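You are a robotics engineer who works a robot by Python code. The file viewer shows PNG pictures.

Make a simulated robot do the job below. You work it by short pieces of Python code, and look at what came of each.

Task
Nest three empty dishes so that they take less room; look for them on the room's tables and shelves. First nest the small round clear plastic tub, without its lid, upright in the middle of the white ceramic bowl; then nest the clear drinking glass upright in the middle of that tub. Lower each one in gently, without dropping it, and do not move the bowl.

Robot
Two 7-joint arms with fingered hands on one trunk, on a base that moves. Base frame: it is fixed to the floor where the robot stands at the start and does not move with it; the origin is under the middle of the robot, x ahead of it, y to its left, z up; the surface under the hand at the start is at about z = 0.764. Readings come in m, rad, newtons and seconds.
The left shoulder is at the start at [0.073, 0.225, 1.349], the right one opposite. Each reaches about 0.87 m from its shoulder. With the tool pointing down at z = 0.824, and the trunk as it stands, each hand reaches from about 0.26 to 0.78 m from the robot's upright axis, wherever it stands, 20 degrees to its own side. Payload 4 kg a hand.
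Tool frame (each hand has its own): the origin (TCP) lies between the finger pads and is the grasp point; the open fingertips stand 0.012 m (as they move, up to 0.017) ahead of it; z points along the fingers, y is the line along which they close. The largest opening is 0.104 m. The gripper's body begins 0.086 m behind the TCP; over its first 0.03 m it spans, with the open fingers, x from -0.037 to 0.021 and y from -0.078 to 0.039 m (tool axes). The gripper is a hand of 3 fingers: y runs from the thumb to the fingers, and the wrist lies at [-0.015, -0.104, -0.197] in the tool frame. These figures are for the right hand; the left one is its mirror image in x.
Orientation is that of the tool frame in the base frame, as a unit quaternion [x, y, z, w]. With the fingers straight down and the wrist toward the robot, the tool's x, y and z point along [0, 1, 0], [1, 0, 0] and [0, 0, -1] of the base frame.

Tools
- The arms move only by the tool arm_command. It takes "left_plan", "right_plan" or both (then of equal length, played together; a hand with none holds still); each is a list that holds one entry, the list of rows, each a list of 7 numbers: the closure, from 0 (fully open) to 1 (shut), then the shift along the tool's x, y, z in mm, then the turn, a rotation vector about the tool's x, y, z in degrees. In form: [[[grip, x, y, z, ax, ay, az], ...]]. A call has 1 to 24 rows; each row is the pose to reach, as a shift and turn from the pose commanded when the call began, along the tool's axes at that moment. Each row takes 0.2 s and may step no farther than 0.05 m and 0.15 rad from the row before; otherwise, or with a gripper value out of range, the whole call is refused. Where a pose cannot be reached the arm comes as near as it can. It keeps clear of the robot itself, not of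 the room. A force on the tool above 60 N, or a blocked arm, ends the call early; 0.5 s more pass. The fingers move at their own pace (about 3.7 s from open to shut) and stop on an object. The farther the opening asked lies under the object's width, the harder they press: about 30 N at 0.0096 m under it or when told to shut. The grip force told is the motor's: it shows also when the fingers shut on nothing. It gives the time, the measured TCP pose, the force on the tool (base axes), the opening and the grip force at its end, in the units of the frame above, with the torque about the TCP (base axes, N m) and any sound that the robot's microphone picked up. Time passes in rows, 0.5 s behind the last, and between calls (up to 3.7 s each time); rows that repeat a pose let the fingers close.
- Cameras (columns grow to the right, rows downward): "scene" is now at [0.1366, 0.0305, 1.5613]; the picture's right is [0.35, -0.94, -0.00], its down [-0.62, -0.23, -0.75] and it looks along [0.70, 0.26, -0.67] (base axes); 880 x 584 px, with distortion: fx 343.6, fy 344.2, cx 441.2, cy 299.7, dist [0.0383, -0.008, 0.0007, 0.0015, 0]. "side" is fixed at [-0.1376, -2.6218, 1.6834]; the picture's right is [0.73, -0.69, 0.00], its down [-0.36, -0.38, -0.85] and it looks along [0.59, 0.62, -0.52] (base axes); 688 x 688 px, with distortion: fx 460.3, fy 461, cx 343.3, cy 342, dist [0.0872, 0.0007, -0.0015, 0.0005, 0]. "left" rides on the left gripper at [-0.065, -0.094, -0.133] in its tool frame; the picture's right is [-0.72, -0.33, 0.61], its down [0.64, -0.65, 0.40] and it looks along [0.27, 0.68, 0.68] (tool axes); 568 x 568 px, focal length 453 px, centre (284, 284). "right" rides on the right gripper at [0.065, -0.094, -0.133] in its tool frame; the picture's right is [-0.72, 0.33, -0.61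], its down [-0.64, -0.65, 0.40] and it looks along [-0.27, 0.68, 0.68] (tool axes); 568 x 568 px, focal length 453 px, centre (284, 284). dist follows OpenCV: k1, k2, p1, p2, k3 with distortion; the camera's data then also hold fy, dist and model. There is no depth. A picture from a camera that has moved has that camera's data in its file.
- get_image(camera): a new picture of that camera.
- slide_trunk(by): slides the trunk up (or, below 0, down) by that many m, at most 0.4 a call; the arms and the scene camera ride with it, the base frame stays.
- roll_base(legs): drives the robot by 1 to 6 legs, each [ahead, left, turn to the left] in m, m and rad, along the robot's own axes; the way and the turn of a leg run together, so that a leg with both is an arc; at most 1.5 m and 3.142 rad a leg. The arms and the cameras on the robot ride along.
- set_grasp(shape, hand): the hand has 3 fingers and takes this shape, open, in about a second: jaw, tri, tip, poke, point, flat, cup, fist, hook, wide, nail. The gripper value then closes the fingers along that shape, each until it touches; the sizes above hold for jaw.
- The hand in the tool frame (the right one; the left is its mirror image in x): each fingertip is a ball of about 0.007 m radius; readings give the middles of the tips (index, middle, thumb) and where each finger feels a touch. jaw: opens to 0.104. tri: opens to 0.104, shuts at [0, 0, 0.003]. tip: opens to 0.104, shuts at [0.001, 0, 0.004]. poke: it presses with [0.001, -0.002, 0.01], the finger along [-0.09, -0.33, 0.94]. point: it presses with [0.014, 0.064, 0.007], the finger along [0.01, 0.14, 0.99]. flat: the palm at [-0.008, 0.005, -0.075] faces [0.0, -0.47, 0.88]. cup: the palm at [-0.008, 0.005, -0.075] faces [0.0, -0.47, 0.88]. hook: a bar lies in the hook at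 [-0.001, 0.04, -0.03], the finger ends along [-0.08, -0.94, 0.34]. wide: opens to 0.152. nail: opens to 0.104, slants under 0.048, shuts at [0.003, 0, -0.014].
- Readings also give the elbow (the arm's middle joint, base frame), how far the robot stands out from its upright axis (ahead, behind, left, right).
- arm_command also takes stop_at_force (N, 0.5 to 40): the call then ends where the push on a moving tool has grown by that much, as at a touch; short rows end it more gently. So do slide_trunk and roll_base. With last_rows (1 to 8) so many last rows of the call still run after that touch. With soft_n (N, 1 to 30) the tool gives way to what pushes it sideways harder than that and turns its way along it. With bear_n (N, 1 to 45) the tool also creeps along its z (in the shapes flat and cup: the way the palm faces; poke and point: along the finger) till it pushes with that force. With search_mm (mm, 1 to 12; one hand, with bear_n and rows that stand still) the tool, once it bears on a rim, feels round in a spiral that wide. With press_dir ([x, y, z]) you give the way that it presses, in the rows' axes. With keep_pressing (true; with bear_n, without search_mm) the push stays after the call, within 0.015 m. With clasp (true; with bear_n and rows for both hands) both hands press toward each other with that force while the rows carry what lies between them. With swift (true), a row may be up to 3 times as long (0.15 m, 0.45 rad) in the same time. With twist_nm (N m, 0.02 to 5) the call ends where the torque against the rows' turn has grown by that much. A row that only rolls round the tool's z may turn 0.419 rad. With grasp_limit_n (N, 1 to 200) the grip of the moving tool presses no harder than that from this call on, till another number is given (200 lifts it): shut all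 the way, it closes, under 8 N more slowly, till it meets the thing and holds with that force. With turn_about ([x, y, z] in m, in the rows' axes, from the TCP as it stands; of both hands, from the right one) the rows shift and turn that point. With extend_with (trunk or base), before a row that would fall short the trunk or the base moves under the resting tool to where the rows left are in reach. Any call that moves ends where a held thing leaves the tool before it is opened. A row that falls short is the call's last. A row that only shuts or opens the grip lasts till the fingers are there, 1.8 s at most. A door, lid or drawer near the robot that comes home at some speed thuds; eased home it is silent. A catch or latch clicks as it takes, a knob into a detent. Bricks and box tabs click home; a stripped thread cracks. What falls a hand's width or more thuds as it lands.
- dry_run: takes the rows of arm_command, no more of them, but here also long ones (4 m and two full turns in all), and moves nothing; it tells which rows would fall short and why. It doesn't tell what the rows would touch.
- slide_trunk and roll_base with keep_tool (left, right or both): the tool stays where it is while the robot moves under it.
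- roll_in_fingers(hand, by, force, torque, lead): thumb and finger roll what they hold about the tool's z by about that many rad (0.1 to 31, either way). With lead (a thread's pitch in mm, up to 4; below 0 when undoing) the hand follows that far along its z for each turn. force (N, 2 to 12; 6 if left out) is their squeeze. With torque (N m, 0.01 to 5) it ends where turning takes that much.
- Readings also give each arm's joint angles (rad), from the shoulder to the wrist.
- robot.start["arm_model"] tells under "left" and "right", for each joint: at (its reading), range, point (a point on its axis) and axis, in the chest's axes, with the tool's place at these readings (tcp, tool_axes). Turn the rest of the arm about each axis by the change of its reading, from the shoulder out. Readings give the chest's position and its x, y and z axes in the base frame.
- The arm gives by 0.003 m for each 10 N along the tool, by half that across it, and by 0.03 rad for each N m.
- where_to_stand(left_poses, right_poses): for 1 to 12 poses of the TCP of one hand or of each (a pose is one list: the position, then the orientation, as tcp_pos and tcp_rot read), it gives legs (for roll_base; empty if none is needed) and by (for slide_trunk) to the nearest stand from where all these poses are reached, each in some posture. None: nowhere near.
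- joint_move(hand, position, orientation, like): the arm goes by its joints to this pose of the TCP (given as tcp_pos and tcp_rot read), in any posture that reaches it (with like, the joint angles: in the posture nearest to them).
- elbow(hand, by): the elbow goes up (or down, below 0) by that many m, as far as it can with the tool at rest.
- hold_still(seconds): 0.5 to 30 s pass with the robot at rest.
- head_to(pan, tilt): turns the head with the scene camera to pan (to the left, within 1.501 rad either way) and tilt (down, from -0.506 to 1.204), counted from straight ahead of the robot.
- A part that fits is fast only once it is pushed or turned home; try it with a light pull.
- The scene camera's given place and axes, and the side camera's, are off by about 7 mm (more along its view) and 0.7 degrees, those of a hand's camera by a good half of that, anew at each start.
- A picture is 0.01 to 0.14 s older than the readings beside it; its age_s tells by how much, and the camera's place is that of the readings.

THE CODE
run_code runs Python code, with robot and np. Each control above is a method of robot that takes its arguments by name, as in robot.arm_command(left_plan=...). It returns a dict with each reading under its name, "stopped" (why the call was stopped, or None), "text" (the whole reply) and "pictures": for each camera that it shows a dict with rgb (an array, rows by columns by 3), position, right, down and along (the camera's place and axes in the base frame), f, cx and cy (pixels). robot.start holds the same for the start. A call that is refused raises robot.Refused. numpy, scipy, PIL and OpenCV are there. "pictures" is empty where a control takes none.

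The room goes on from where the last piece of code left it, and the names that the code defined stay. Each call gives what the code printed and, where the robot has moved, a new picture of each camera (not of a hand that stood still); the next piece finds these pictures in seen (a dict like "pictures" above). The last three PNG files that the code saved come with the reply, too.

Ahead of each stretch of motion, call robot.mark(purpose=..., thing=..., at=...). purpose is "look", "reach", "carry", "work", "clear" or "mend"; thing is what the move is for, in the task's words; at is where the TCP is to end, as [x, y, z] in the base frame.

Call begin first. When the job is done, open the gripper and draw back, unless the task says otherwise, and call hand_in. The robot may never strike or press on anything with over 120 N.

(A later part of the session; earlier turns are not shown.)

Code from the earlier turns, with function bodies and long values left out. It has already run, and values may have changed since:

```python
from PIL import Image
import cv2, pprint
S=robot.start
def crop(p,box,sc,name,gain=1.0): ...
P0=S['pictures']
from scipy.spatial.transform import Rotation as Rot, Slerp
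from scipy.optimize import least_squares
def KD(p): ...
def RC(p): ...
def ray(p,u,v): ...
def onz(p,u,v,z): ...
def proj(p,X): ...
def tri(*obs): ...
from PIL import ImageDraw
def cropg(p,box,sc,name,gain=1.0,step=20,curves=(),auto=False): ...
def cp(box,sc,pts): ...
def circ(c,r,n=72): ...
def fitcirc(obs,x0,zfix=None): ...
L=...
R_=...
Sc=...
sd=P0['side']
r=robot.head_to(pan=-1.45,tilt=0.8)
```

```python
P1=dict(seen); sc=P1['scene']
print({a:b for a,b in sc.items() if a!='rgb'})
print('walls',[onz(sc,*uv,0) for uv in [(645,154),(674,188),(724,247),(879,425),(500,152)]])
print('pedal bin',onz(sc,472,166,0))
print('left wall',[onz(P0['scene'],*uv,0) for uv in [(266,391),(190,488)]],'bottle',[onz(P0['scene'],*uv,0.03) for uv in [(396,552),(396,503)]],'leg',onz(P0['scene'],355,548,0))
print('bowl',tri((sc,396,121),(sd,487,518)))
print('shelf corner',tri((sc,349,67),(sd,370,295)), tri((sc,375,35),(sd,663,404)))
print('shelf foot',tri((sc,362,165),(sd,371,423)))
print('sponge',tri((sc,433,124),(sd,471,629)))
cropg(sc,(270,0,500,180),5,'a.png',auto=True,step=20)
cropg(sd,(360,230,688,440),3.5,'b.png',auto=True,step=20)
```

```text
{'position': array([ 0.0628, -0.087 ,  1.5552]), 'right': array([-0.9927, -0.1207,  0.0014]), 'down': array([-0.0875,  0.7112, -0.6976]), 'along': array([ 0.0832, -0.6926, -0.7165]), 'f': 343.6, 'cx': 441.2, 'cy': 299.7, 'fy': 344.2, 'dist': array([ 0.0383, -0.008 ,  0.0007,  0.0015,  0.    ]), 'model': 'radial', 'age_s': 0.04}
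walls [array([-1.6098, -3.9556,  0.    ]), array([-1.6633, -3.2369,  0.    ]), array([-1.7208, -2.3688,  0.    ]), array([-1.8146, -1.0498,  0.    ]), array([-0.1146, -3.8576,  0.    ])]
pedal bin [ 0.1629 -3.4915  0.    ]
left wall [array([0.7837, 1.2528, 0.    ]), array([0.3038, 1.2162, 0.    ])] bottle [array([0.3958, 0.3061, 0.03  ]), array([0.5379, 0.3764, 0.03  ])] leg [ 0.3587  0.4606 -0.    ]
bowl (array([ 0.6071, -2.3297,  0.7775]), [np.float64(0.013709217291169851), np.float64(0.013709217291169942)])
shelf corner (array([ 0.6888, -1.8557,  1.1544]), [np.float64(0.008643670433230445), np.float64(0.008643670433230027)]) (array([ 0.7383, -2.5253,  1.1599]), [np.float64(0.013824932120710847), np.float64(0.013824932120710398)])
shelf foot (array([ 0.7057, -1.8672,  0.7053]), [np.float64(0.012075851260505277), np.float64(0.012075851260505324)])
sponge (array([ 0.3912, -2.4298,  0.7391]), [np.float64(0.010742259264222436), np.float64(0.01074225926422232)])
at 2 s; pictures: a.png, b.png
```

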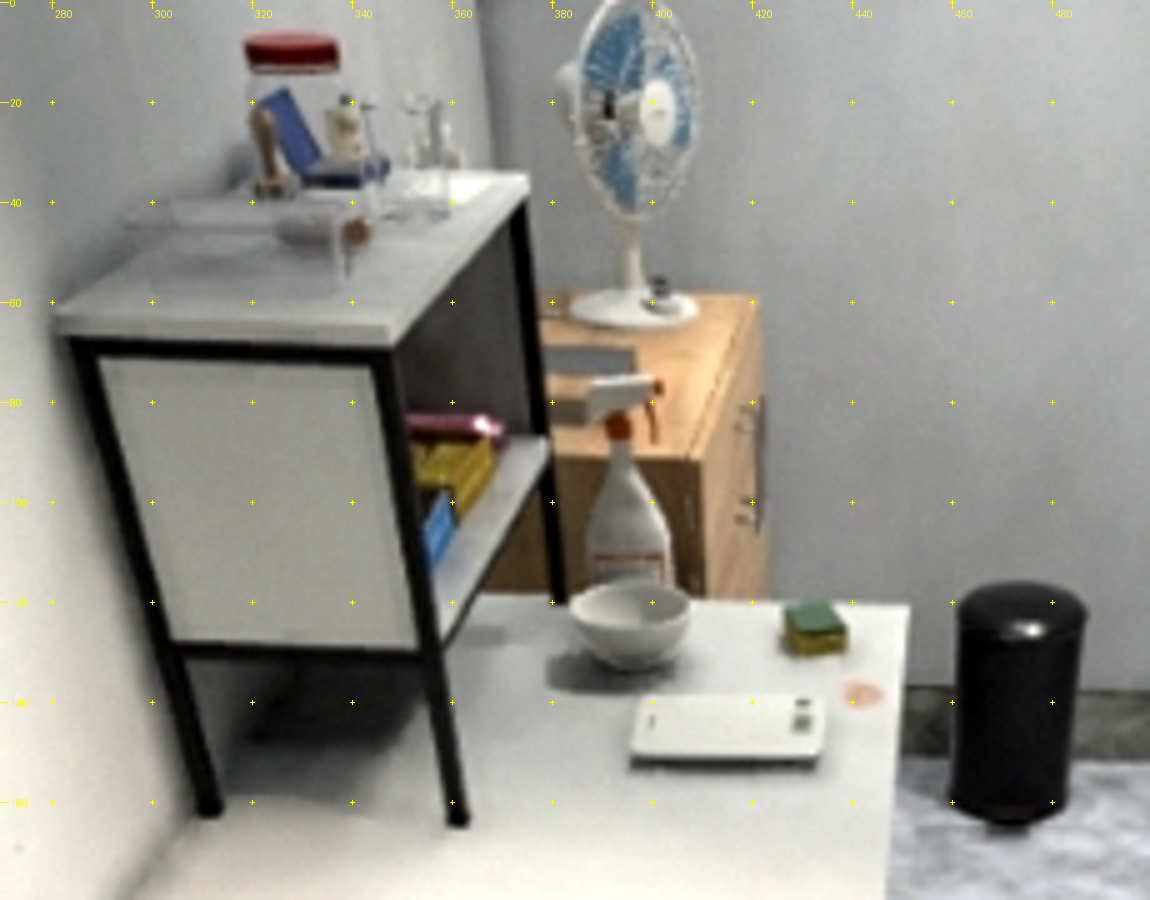

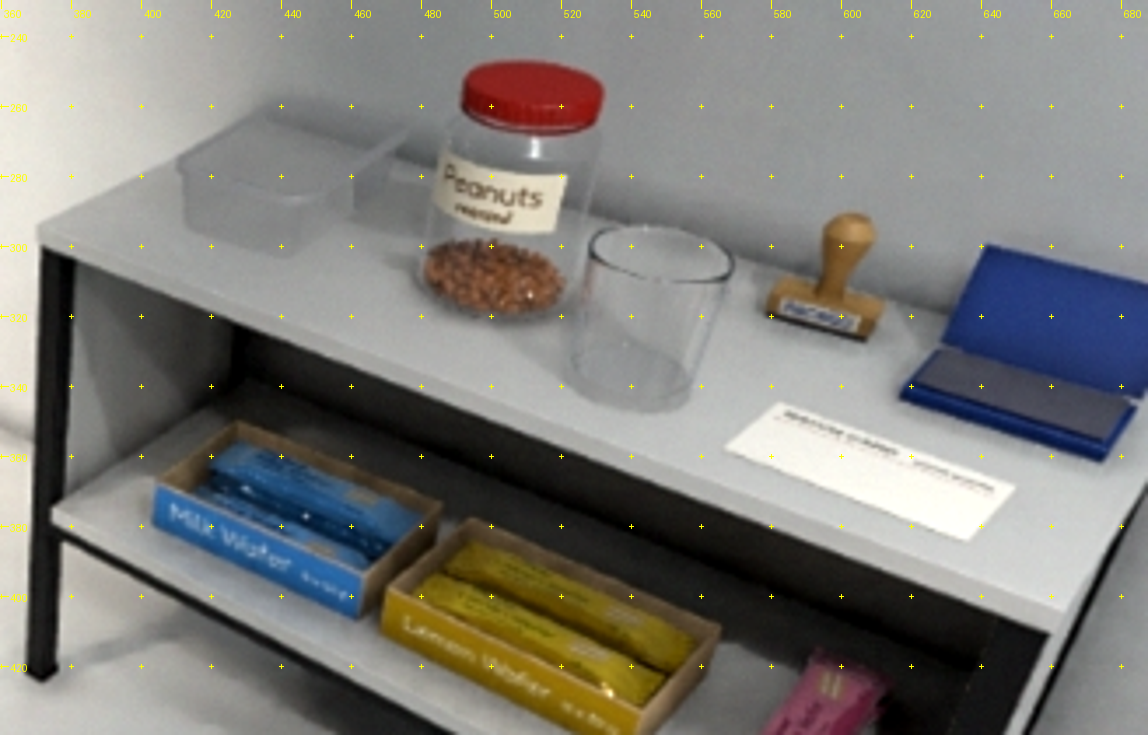

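```python
Brim=cp((440,470),10,[(380,214),(500,230),(620,283),(730,370),(800,480),(820,580),(800,660),(720,742),(570,772),(430,748),(300,690),(200,590),(145,470),(145,360),(200,275),(290,226)])
Bbot=cp((440,470),10,[(283,610),(300,555),(350,522),(450,522),(520,555),(575,615),(597,680),(575,732),(290,650)])
Grim=cp((490,270),10,[(382,310),(400,272),(450,250),(545,243),(650,256),(740,290),(795,335),(795,380),(750,407),(650,410),(520,390),(430,358)])
Gbot=cp((490,270),10,[(325,680),(370,732),(450,765),(550,781),(630,768),(672,725)])
for z in (0.775,0.785,0.795): print('rim',fitcirc([(sd,Brim)],[.59,-2.33,z,.07],z))
for z in (0.72,0.73,0.74): print('bot',fitcirc([(sd,Bbot)],[.59,-2.33,z,.04],z))
for z in (1.235,1.245,1.255): print('grim',fitcirc([(sd,Grim)],[.78,-2.3,z,.04],z))
for z in (1.16,): print('gbot',fitcirc([(sd,Gbot)],[.8,-2.28,z,.04],z))
Tb=cp((5,35),8,[(105,590),(130,665),(220,785),(350,878),(500,935),(620,950),(720,937),(765,910)])
for z in (0.764,0.77): print('tub bottom',fitcirc([(P0['right'],Tb)],[.74,-.036,z,.05],z))
print('jar',onz(sd,512,253,1.32),onz(sd,501,310,1.17),'spray',onz(sd,550,580,0.72),onz(sd,577,492,0.98))
def qR(q): return Rot.from_quat(q)
def downR(yaw_deg=0,pitch_deg=0):
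    # tool y along heading yaw; pitch>0 tips the fingers forward
    R0=Rot.from_matrix(np.array([[0,1,0],[1,0,0],[0,0,-1.]]).T)
    return Rot.from_euler('z',yaw_deg,degrees=True)*Rot.from_euler('y',-pitch_deg,degrees=True)*R0
for h,yaws in (('left',(0,-20,-40,-60)),('right',(0,20,40,60))):
    for yw in yaws:
        w=robot.where_to_stand(**{h+'_poses':[[.741,-.036,.805]+list(downR(yw).as_quat())]})
        print(h,yw,w['text'])
# neighbours of the tub
print([onz(P0['scene'],*uv,0.795) for uv in [(588,388),(597,405),(545,418),(524,429),(495,350),(490,372)]])
print('wall edge',[onz(P0['left'],*uv,0.764) for uv in [(390,140),(447,85)]])
```

```text
rim (array([ 0.5929, -2.3294,  0.775 ,  0.0747]), np.float64(0.0005539605575840344))
rim (array([ 0.5848, -2.3326,  0.785 ,  0.0739]), np.float64(0.0005478623568179965))
rim (array([ 0.5768, -2.3358,  0.795 ,  0.0731]), np.float64(0.0005417641560520315))
bot (array([ 0.5911, -2.3308,  0.72  ,  0.0348]), np.float64(0.00044612052072401094))
bot (array([ 0.5836, -2.3338,  0.73  ,  0.0345]), np.float64(0.00044148983232020884))
bot (array([ 0.576 , -2.3369,  0.74  ,  0.0341]), np.float64(0.0004368591439174255))
grim (array([ 0.7983, -2.2691,  1.235 ,  0.0407]), np.float64(0.0007605528849044454))
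grim (array([ 0.7774, -2.2769,  1.245 ,  0.0398]), np.float64(0.0007435914021901886))
grim (array([ 0.7566, -2.2848,  1.255 ,  0.0389]), np.float64(0.0007266299194760086))
gbot (array([ 0.7686, -2.2809,  1.16  ,  0.0345]), np.float64(0.00020611218071019555))
tub bottom (array([ 0.7486, -0.035 ,  0.764 ,  0.0481]), np.float64(0.00023495009388278126))
tub bottom (array([ 0.743 , -0.0372,  0.77  ,  0.0474]), np.float64(0.00023161668039669677))
jar [ 0.7913 -2.1707  1.32  ] [ 0.8144 -2.1617  1.17  ] spray [ 0.5982 -2.4844  0.72  ] [ 0.6019 -2.4772  0.98  ]
left 0 legs: [[0.15, -0.075, 0.0]]
by: -0.1
left -20 legs: [[0.15, -0.075, 0.0]]
by: -0.1
left -40 legs: [[0.15, -0.15, 0.0]]
by: -0.1
left -60 legs: [[0.15, -0.075, 0.0]]
by: -0.2
right 0 legs: [[0.15, -0.075, 0.0]]
by: -0.2
right 20 legs: [[0.15, -0.075, 0.0]]
by: -0.2
right 40 legs: [[0.15, -0.075, 0.0]]
by: -0.2
right 60 legs: [[0.15, -0.075, 0.0]]
by: -0.3
[array([ 0.7524, -0.1417,  0.795 ]), array([ 0.7092, -0.1645,  0.795 ]), array([ 0.6281, -0.0503,  0.795 ]), array([ 0.5824, -0.0084,  0.795 ]), array([0.7908, 0.1118, 0.795 ]), array([0.7114, 0.1061, 0.795 ])]
wall edge [array([ 0.8637, -0.0034,  0.764 ]), array([ 0.867 , -0.1071,  0.764 ])]
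at 2 s; pictures: scene, side
```

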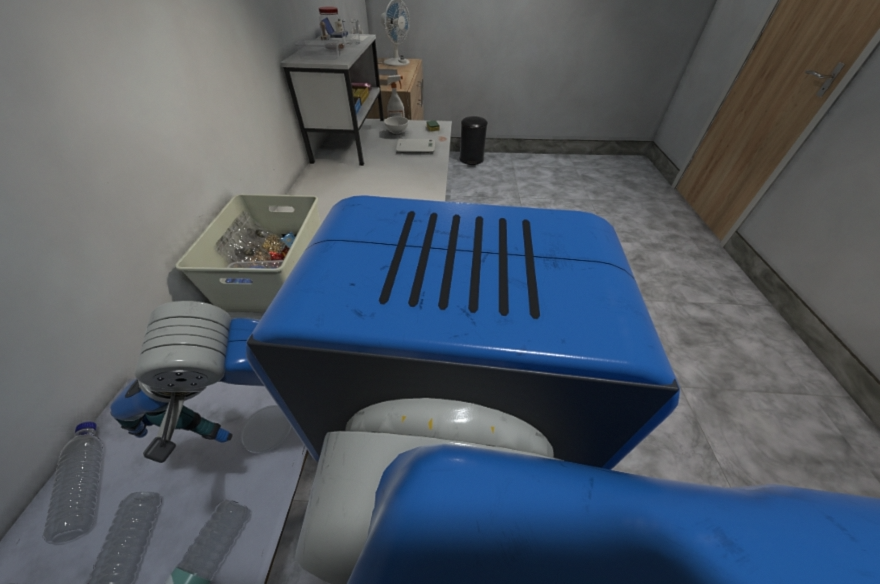

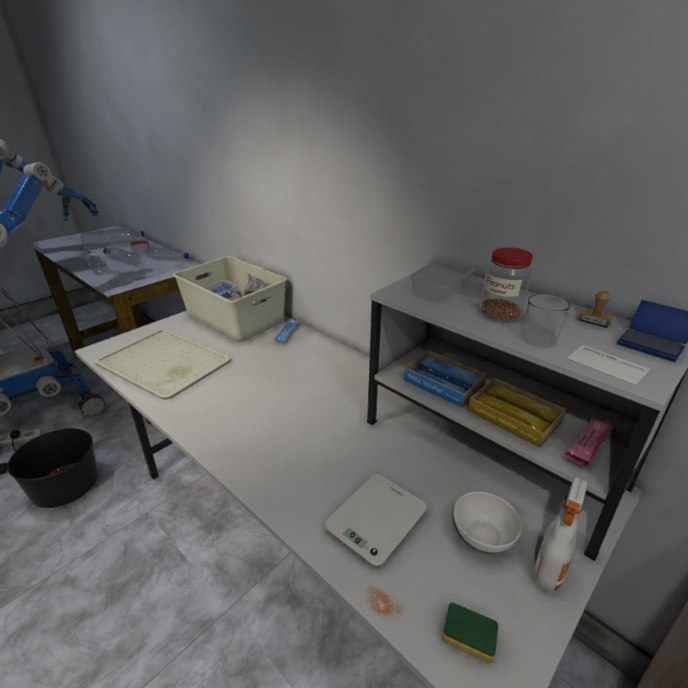

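```python
from scipy.interpolate import PchipInterpolator
ST={}
def upd(r):
    for k,v in r.items():
        if k not in('pictures','text'): ST[k]=v
    return r
upd(r)
def pose(h): return np.array(ST[h+'_tcp_pos'],float),Rot.from_quat(ST[h+'_tcp_rot'])
def mkrows(h,wps,R1,g0,g1=None,n=None,step=0.04,start=None,gspan=(0,1)):
    p0,R0=start or pose(h); g1=g0 if g1 is None else g1
    R1=R0 if R1 is None else R1
    W=np.vstack([p0]+[np.array(w,float) for w in wps]); s=np.r_[0,np.cumsum(np.linalg.norm(np.diff(W,axis=0),axis=1)+1e-9)]
    f=PchipInterpolator(s/s[-1],W); rv=(R0.inv()*R1).as_rotvec()
    if n is None: n=int(min(24,max(2,np.ceil(1.35*s[-1]/step),np.ceil(1.35*np.linalg.norm(rv)/0.13))))
    rows=[]
    for i in range(1,n+1):
        t=i/n; u=0.4*t+0.6*(3*t*t-2*t**3)
        gu=np.clip((t-gspan[0])/(gspan[1]-gspan[0]),0,1)
        rows.append([float(g0+(g1-g0)*gu)]+list(map(float,R0.inv().apply(f(u)-p0)*1000))+list(map(float,np.degrees(rv*u))))
    return rows
def show(r,h):
    print('stopped',r['stopped'])
    print('\n'.join(l for l in r['text'].split('\n') if not l.startswith('left' if h=='right' else 'right')))
def go(h,rows,**kw):
    r=upd(robot.arm_command(**{h+'_plan':[rows]},**kw)); show(r,h); return r
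Rt=downR(14)
rows=mkrows('right',[[.741,-.036,1.07]],Rt,0,0.15)
print(len(rows),robot.dry_run(right_plan=[rows])['text'])
rows=mkrows('right',[[.741,-.036,1.07],[.745,-.036,0.985]],Rt,0,0.15)
print(len(rows),robot.dry_run(right_plan=[rows])['text'])
print('wheel',onz(sd,92.5,406,0.075),'strip',[onz(sd,*uv,0.035) for uv in [(40,428.5),(39,433),(0,435),(0,441)]])
print(onz(sc,879,488,0))
```

```text
13 every row is in reach
right fingertips at the last pose, as now bent (base frame): [[0.795, -0.015, 1.068], [0.8, -0.031, 1.067], [0.683, -0.049, 1.069]]
16 every row is in reach
right fingertips at the last pose, as now bent (base frame): [[0.799, -0.015, 0.983], [0.804, -0.031, 0.982], [0.687, -0.049, 0.984]]
wheel [ 0.244  -0.2612  0.075 ] strip [array([ 0.0064, -0.2103,  0.035 ]), array([-0.0065, -0.2439,  0.035 ]), array([-0.1413, -0.1296,  0.035 ]), array([-0.1512, -0.1789,  0.035 ])]
[-1.6216 -0.7624  0.    ]
at 2 s; pictures: scene, side
```

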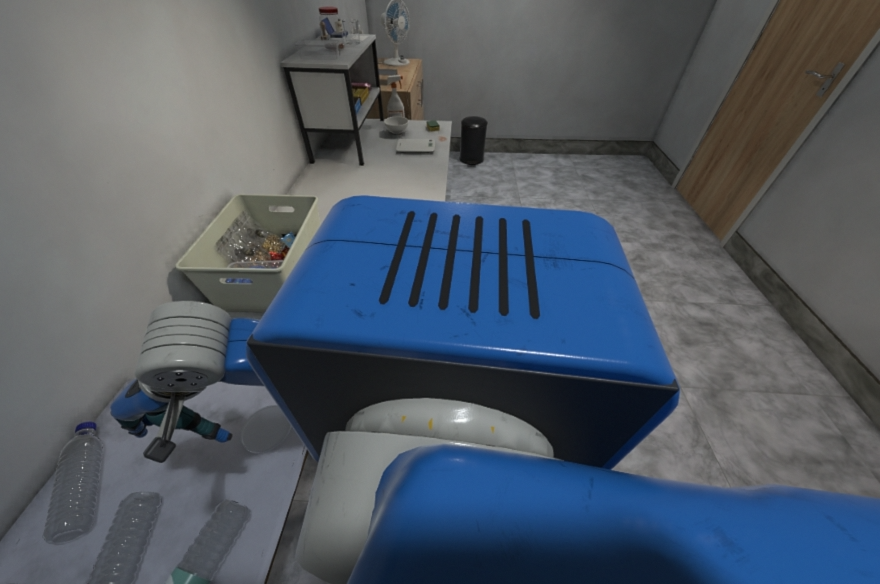

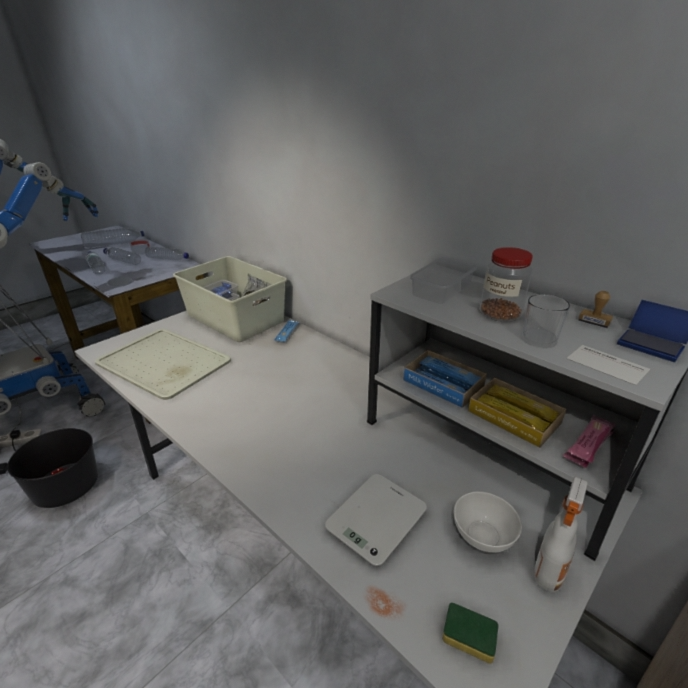

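```python
robot.mark(purpose="reach",thing="small round clear plastic tub",at=[.741,-.036,.808])
upd(robot.head_to(pan=0.0,tilt=0.8))
r=upd(robot.set_grasp(shape='wide',hand='right')); print(r['right_fingertips'],r['right_width'])
r=go('right',mkrows('right',[[.741,-.036,1.05]],Rt,0,0.15)); P2=r['pictures']; S2=dict(ST)
if not r['stopped']:
    r=upd(robot.slide_trunk(by=-0.18)); print(r['text'])
```

```text
[[0.0063, 0.0824, -0.0142], [-0.0112, 0.0823, -0.0126], [0.001, -0.083, -0.0141]] 0.1509
stopped None
time_s: 8.9
right_tcp_pos: [0.7396, -0.0337, 1.0508]
right_tcp_rot: [0.615, 0.788, 0.002, 0.0]
right_contact_force: [-0.2, 0.2, 0.2]
right_torque: [0.02, -0.01, -0.02]
right_width: 0.1288
right_gripper_force: 0.0
right_shape: wide
right_fingertips: [[0.0056, 0.0713, -0.0053], [-0.0108, 0.0721, -0.0034], [-0.0001, -0.0717, -0.0062]]
right_joint angles: [0.967, 0.218, -0.466, 1.072, 0.426, -1.204, 0.344]
right_elbow: [0.3635, -0.2313, 1.1925]
right joints allow a turn about the tool's z of: [1.047, -0.873]
trunk travel left (down, up): [-0.764, 0.176]
robot x, y, heading: [-0.0004, 0.0008, 0.003]
stands out: [0.828, 0.304, 0.331, 0.309]
chest position: [0.0029, 0.0001, 1.3484]
chest axes: [[1.0, 0.0, -0.0025], [0.0, 1.0, -0.0002], [0.0025, 0.0002, 1.0]]
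head pan, tilt: [0.0, 0.798]
time_s: 11.8
left_tcp_pos: [0.4226, 0.1308, 0.9098]
left_tcp_rot: [0.707, 0.707, -0.001, -0.001]
left_contact_force: [-0.4, 0.6, -0.8]
left_torque: [-0.02, -0.02, -0.01]
left_width: 0.1037
left_gripper_force: 0.0
left_shape: jaw
left_fingertips: [[-0.0051, 0.0583, 0.0027], [0.0109, 0.0594, 0.0043], [0.0002, -0.059, 0.0024]]
left_joint angles: [0.159, 0.155, -0.34, 2.489, -0.058, -1.983, 0.389]
left_elbow: [0.1491, 0.262, 0.86]
right_tcp_pos: [0.7397, -0.0341, 0.8719]
right_tcp_rot: [0.615, 0.788, 0.002, 0.0]
right_contact_force: [-0.5, 0.1, -0.4]
right_torque: [-0.01, 0.01, 0.03]
right_width: 0.1293
right_gripper_force: 0.1
right_shape: wide
right_fingertips: [[0.0056, 0.0713, -0.0053], [-0.011, 0.0719, -0.0035], [-0.0001, -0.0717, -0.0062]]
right_joint angles: [0.969, 0.222, -0.468, 1.072, 0.429, -1.204, 0.344]
right_elbow: [0.3609, -0.2329, 1.0145]
trunk travel left (down, up): [-0.584, 0.356]
robot x, y, heading: [-0.0004, 0.0008, 0.003]
stands out: [0.828, 0.304, 0.33, 0.31]
chest position: [0.0023, -0.0002, 1.1684]
chest axes: [[1.0, 0.0, -0.0021], [0.0, 1.0, -0.0003], [0.0021, 0.0003, 1.0]]
head pan, tilt: [0.0, 0.798]
at 12 s; pictures: scene, right, left, side
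```

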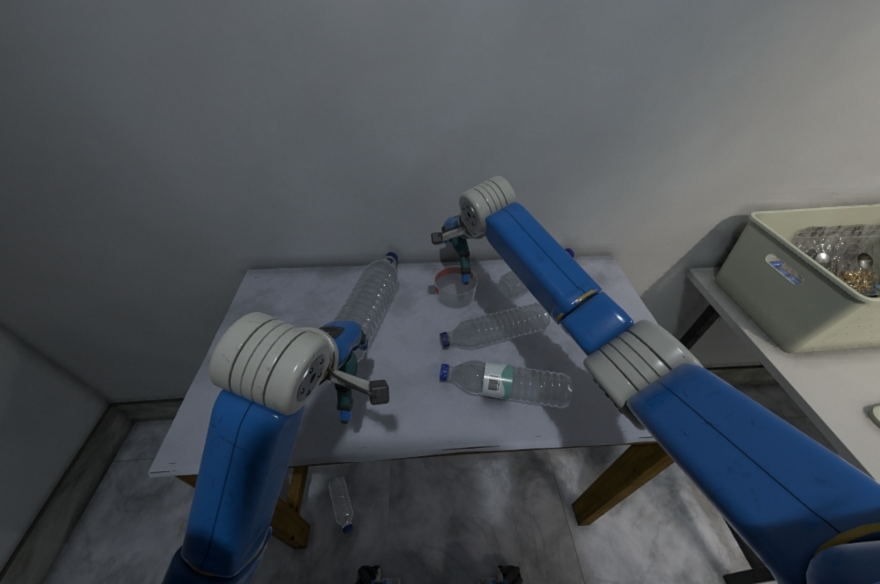

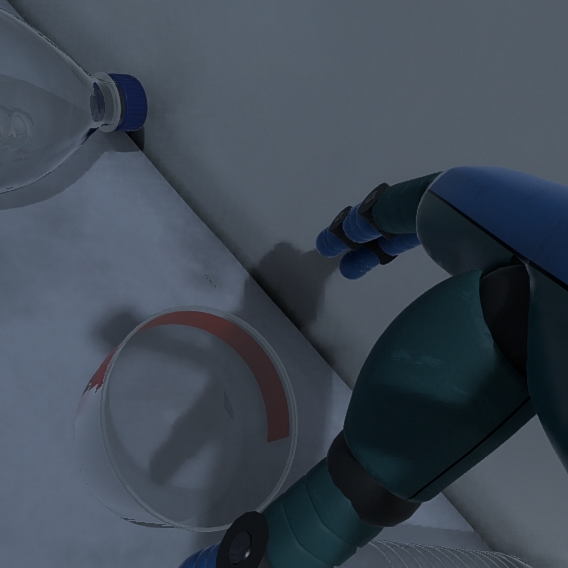

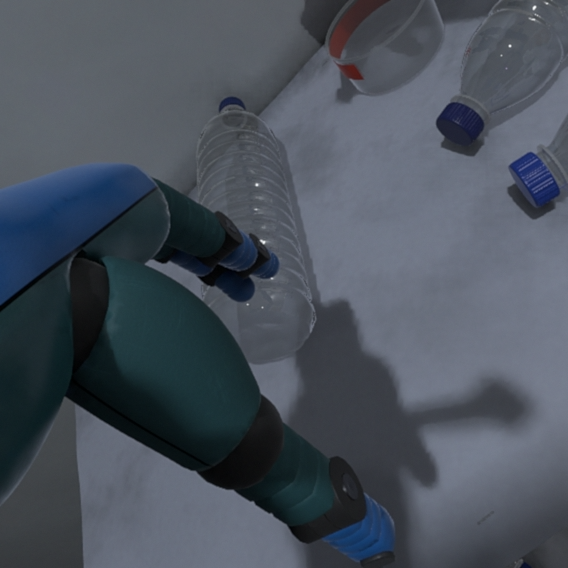

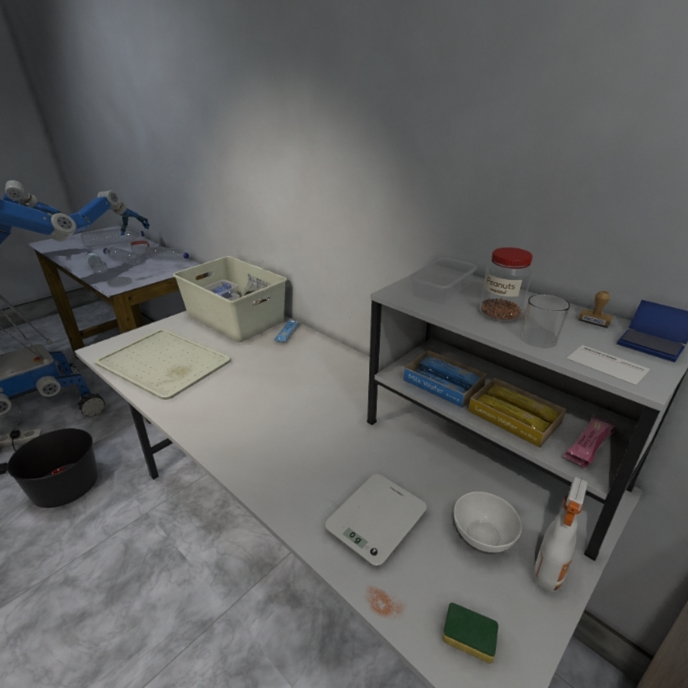

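```python
P3=dict(seen); S3=dict(ST)
def tips(h,s=None):
    s=s or ST; return np.array(s[h+'_tcp_pos'])+Rot.from_quat(s[h+'_tcp_rot']).apply(np.array(s[h+'_fingertips']))
def ball(p,c,r=0.007,n=24):
    d=c-p['position'];d/=np.linalg.norm(d);a=np.cross(d,[0,0,1]);a/=np.linalg.norm(a);b=np.cross(d,a)
    t=np.linspace(0,2*np.pi,n,endpoint=False);return c+r*(np.outer(np.cos(t),a)+np.outer(np.sin(t),b))
cropg(P3['right'],(60,290,320,550),4,'a.png',auto=True,step=20,curves=[(circ([.741,-.036,.816],.0502),'lime')])
print(proj(P2['right'],[.741,-.036,.816]))
cropg(P2['right'],(0,390,160,550),6,'b.png',auto=True,step=20,curves=[(circ([.741,-.036,.816],.0502),'lime')])
cropg(P3['right'],(300,190,400,290),10,'c.png',auto=True,step=10,curves=[(ball(P3['right'],t),'lime') for t in tips('right')])
```

```text
Traceback (most recent call last):
  File "code9", line 9, in <module>
    print(proj(P2['right'],[.741,-.036,.816]))
               ~~^^^^^^^^^
KeyError: 'right'
at 12 s; pictures: a.png
```

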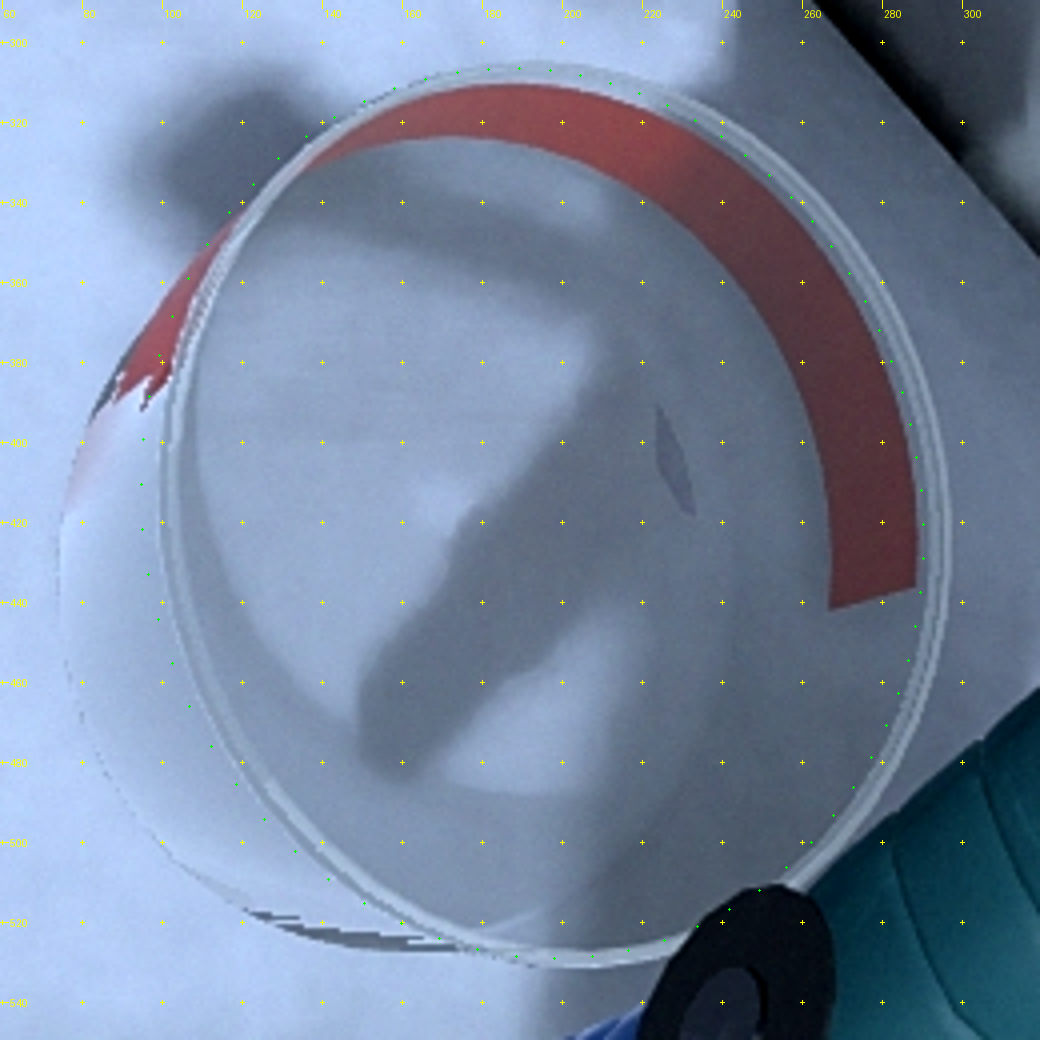

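```python
R3=cp((60,290),4,[(525,62),(620,74),(720,117),(830,220),(905,350),(945,480),(950,560),(935,680),(890,800),(830,878),(660,957),(580,968),(480,955),(380,913),(290,835),(215,715),(172,600),(160,480),(175,350),(230,225),(320,128),(420,78)])
print(fitcirc([(P3['right'],R3),(P0['right'],R_)],[.74,-.036,.81,.055]))
print(fitcirc([(P3['right'],R3),(P0['right'],R_),(P0['left'],L),(P0['scene'],Sc)],[.74,-.036,.81,.055]))
for z in (.81,.815,.82): print(fitcirc([(P3['right'],R3)],[.74,-.036,.81,.055],z))
Tb3=cp((60,290),4,[(58,570),(66,660),(95,750),(165,850),(250,915),(735,560),(725,680),(690,780)])
for z in (.764,.77,.775): print(fitcirc([(P3['right'],Tb3)],[.74,-.036,.81,.055],z))
cropg(P3['right'],(300,190,400,290),10,'c.png',auto=True,step=10,curves=[(ball(P3['right'],t),'lime') for t in tips('right')])
cropg(P0['right'],(280,215,380,315),10,'b.png',auto=True,step=10,curves=[(ball(P0['right'],t),'lime') for t in tips('right',S)])
cropg(P3['scene'],(410,220,510,320),10,'a.png',auto=True,step=10,curves=[(ball(P3['scene'],t),'lime') for t in tips('right')]+[(circ([.741,-.036,.816],.0502),'lime')])
```

```text
(array([ 0.7406, -0.0374,  0.8198,  0.0503]), np.float64(0.0007107749101604406))
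(array([ 0.7416, -0.0365,  0.8173,  0.0506]), np.float64(0.0018597281434774543))
(array([ 0.7466, -0.0396,  0.81  ,  0.0533]), np.float64(0.000586388478088814))
(array([ 0.7437, -0.0385,  0.815 ,  0.0519]), np.float64(0.0005713142241536828))
(array([ 0.7407, -0.0373,  0.82  ,  0.0506]), np.float64(0.0005562399702179723))
(array([ 0.7459, -0.0398,  0.764 ,  0.0493]), np.float64(0.000299964414940568))
(array([ 0.7431, -0.0387,  0.77  ,  0.0481]), np.float64(0.000292480895238312))
(array([ 0.7407, -0.0377,  0.775 ,  0.0471]), np.float64(0.00028624462881059437))
at 12 s; pictures: c.png, b.png, a.png
```

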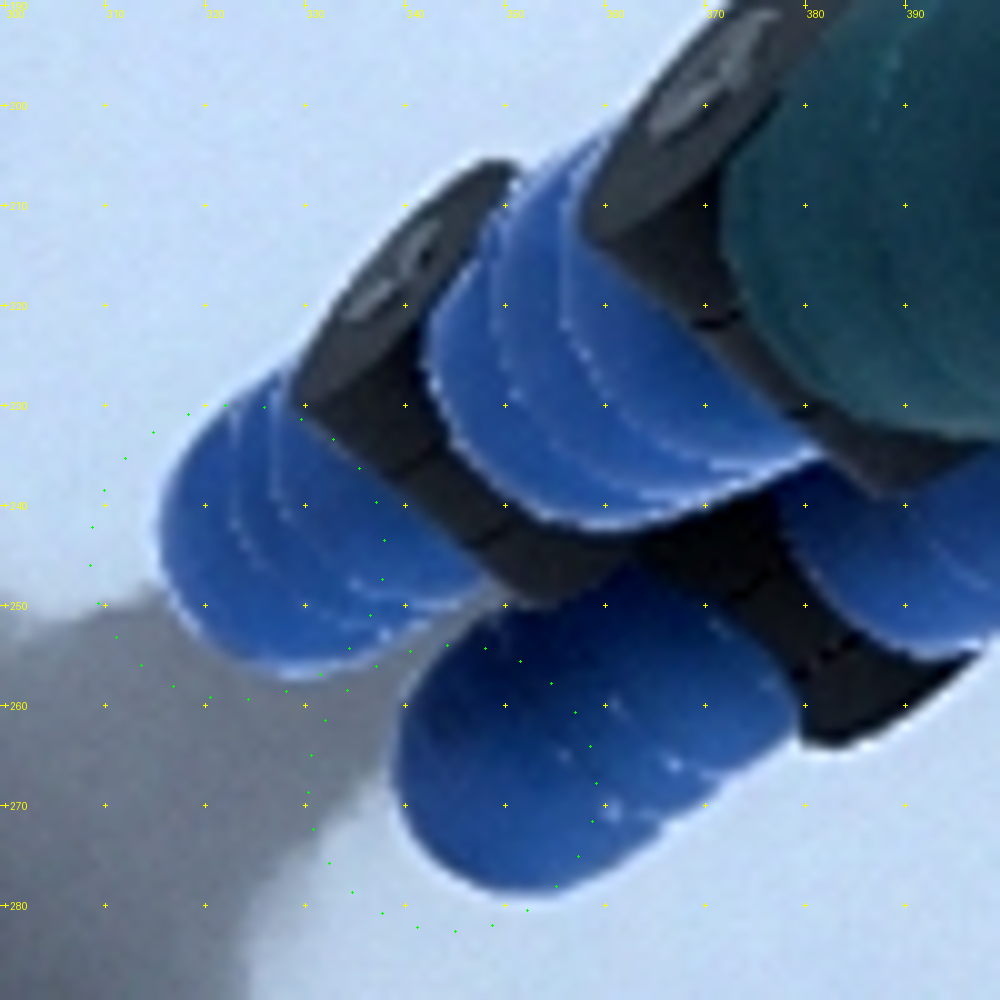

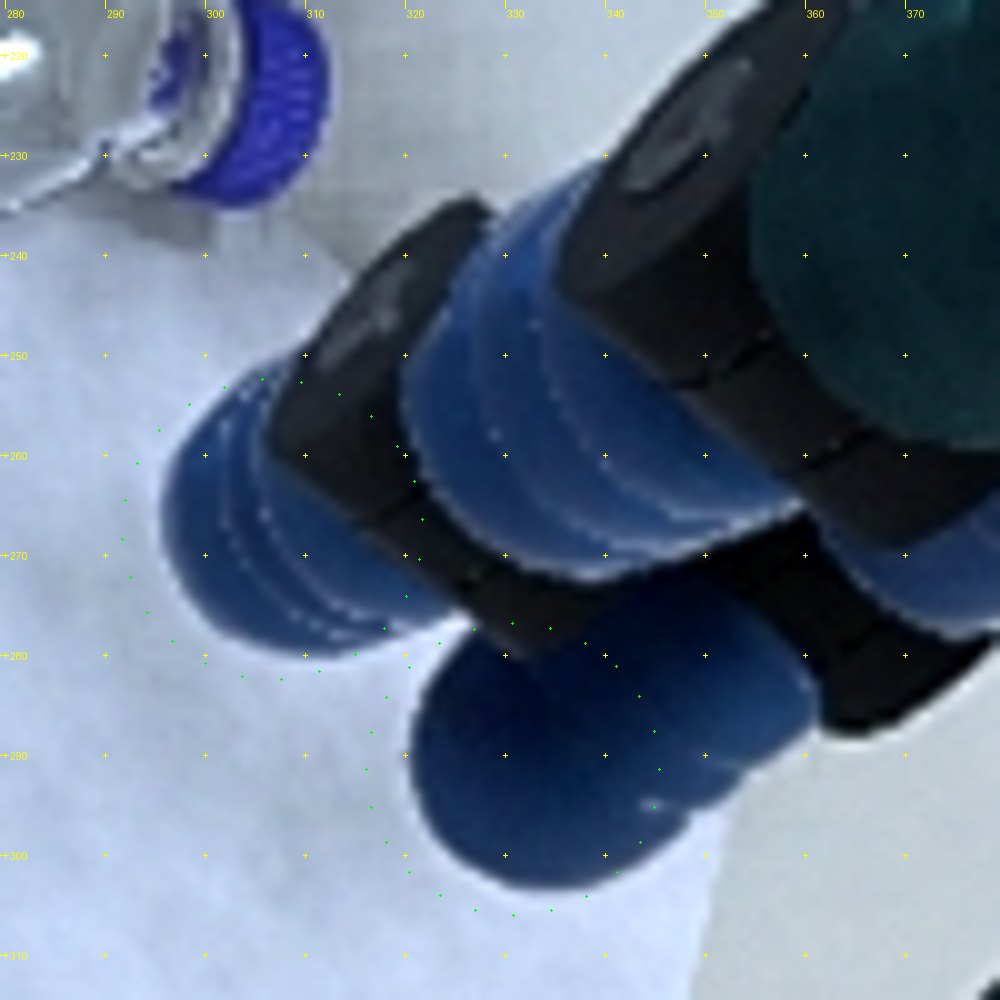

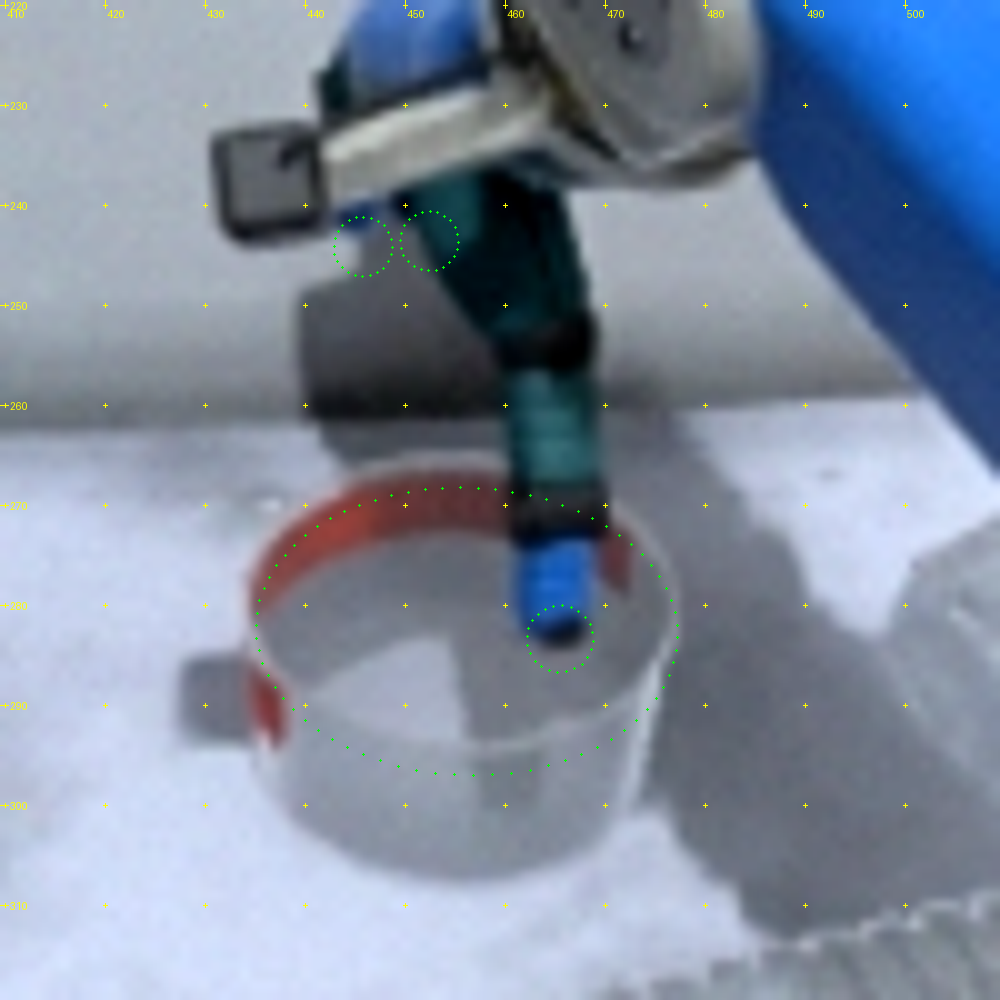

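```python
r=go('right',mkrows('right',[[.741,-.0352,.8085]],Rt,0.15,0.2,n=7),stop_at_force=5)
if not r['stopped']:
    P4=robot.get_image(camera='right')['pictures']; S4=dict(ST)
    r=go('right',[[1,0,0,0,0,0,0]],grasp_limit_n=6)
```

```text
stopped None
time_s: 14.9
right_tcp_pos: [0.7406, -0.0358, 0.8071]
right_tcp_rot: [0.614, 0.789, -0.003, 0.003]
right_contact_force: [0.4, -0.4, 0.5]
right_torque: [0.01, -0.01, -0.01]
right_width: 0.1222
right_gripper_force: 0.0
right_shape: wide
right_fingertips: [[0.0055, 0.0678, -0.0019], [-0.011, 0.068, -0.0013], [0.0001, -0.0686, -0.0029]]
right_joint angles: [0.927, 0.178, -0.494, 0.937, 0.396, -1.051, 0.325]
right_elbow: [0.3532, -0.2217, 1.0008]
right joints allow a turn about the tool's z of: [0.873, -0.698]
trunk travel left (down, up): [-0.584, 0.356]
robot x, y, heading: [-0.0004, 0.0008, 0.003]
stands out: [0.826, 0.304, 0.33, 0.3]
chest position: [0.0026, -0.0001, 1.1684]
chest axes: [[1.0, 0.0, -0.0025], [0.0, 1.0, -0.0003], [0.0025, 0.0003, 1.0]]
head pan, tilt: [0.0, 0.798]
stopped None
time_s: 19.8
right_tcp_pos: [0.7407, -0.036, 0.8072]
right_tcp_rot: [0.615, 0.788, -0.003, 0.003]
right_contact_force: [0.5, 0.1, 0.8]
right_mean force: [0.02, -0.01, -0.1]
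right_torque: [0.01, 0.02, 0.01]
right_width: 0.0002
right_gripper_force: 3.2
right_shape: wide
right_fingertips: [[0.0063, 0.0039, 0.0042], [-0.0105, 0.0028, 0.0034], [0.0006, -0.0069, 0.003]]
right_joint angles: [0.927, 0.178, -0.494, 0.937, 0.396, -1.051, 0.325]
right_elbow: [0.3532, -0.2217, 1.0008]
right joints allow a turn about the tool's z of: [0.873, -0.698]
trunk travel left (down, up): [-0.584, 0.356]
robot x, y, heading: [-0.0004, 0.0008, 0.003]
stands out: [0.789, 0.304, 0.33, 0.3]
chest position: [0.0026, -0.0001, 1.1684]
chest axes: [[1.0, 0.0, -0.0025], [0.0, 1.0, -0.0003], [0.0025, 0.0003, 1.0]]
head pan, tilt: [0.0, 0.798]
at 20 s; pictures: scene, right, side
```

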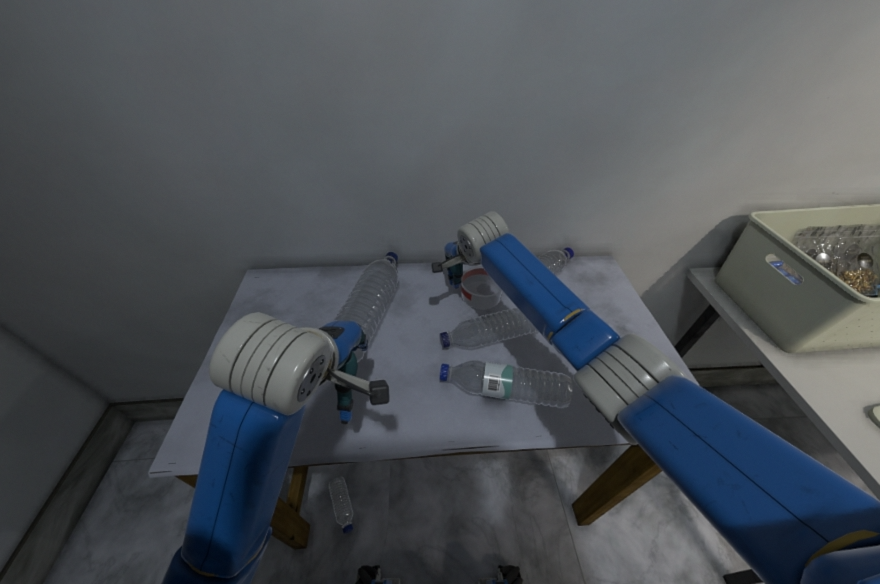

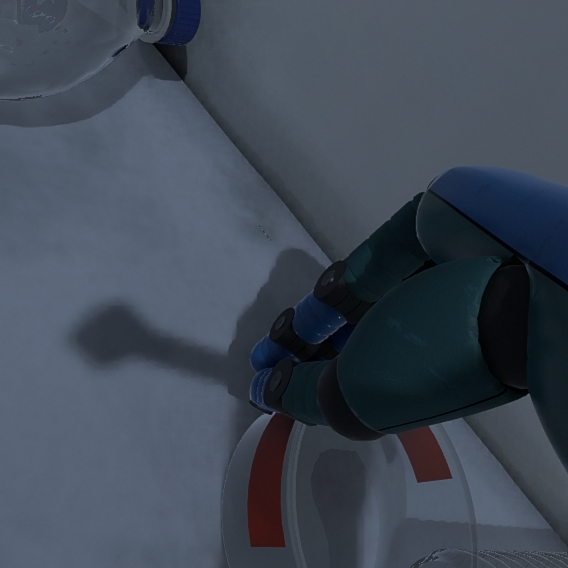

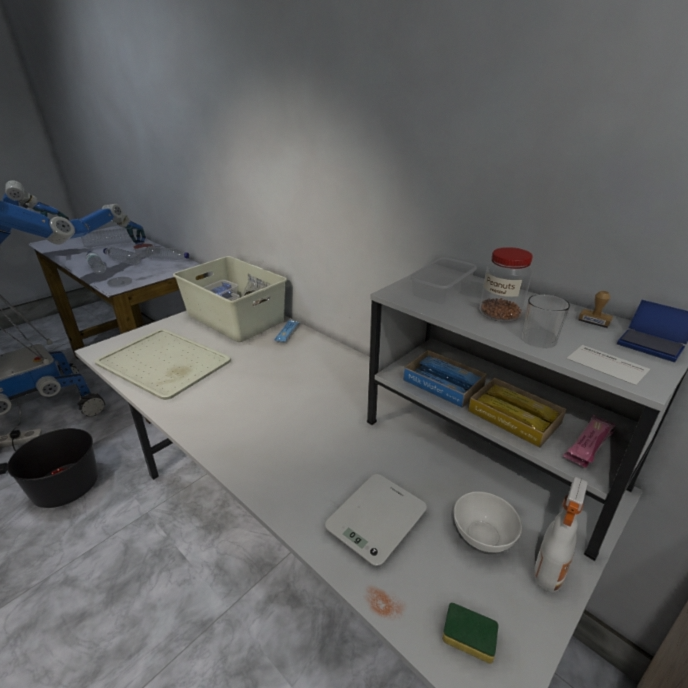

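```python
P5=dict(seen); S5=dict(ST)
P5['left']=robot.get_image(camera='left')['pictures']['left']
cropg(P4['right'],(100,188,480,568),2.8,'a.png',auto=True,step=20,curves=[(circ([.741,-.036,.816],.0502),'lime')]+[(ball(P4['right'],t),'lime') for t in tips('right',S4)])
cropg(P5['right'],(200,330,568,568),3,'b.png',auto=True,step=20)
cropg(P5['scene'],(420,220,590,360),6,'c.png',auto=True,step=10)
```

```text
at 20 s; pictures: a.png, b.png, c.png
```

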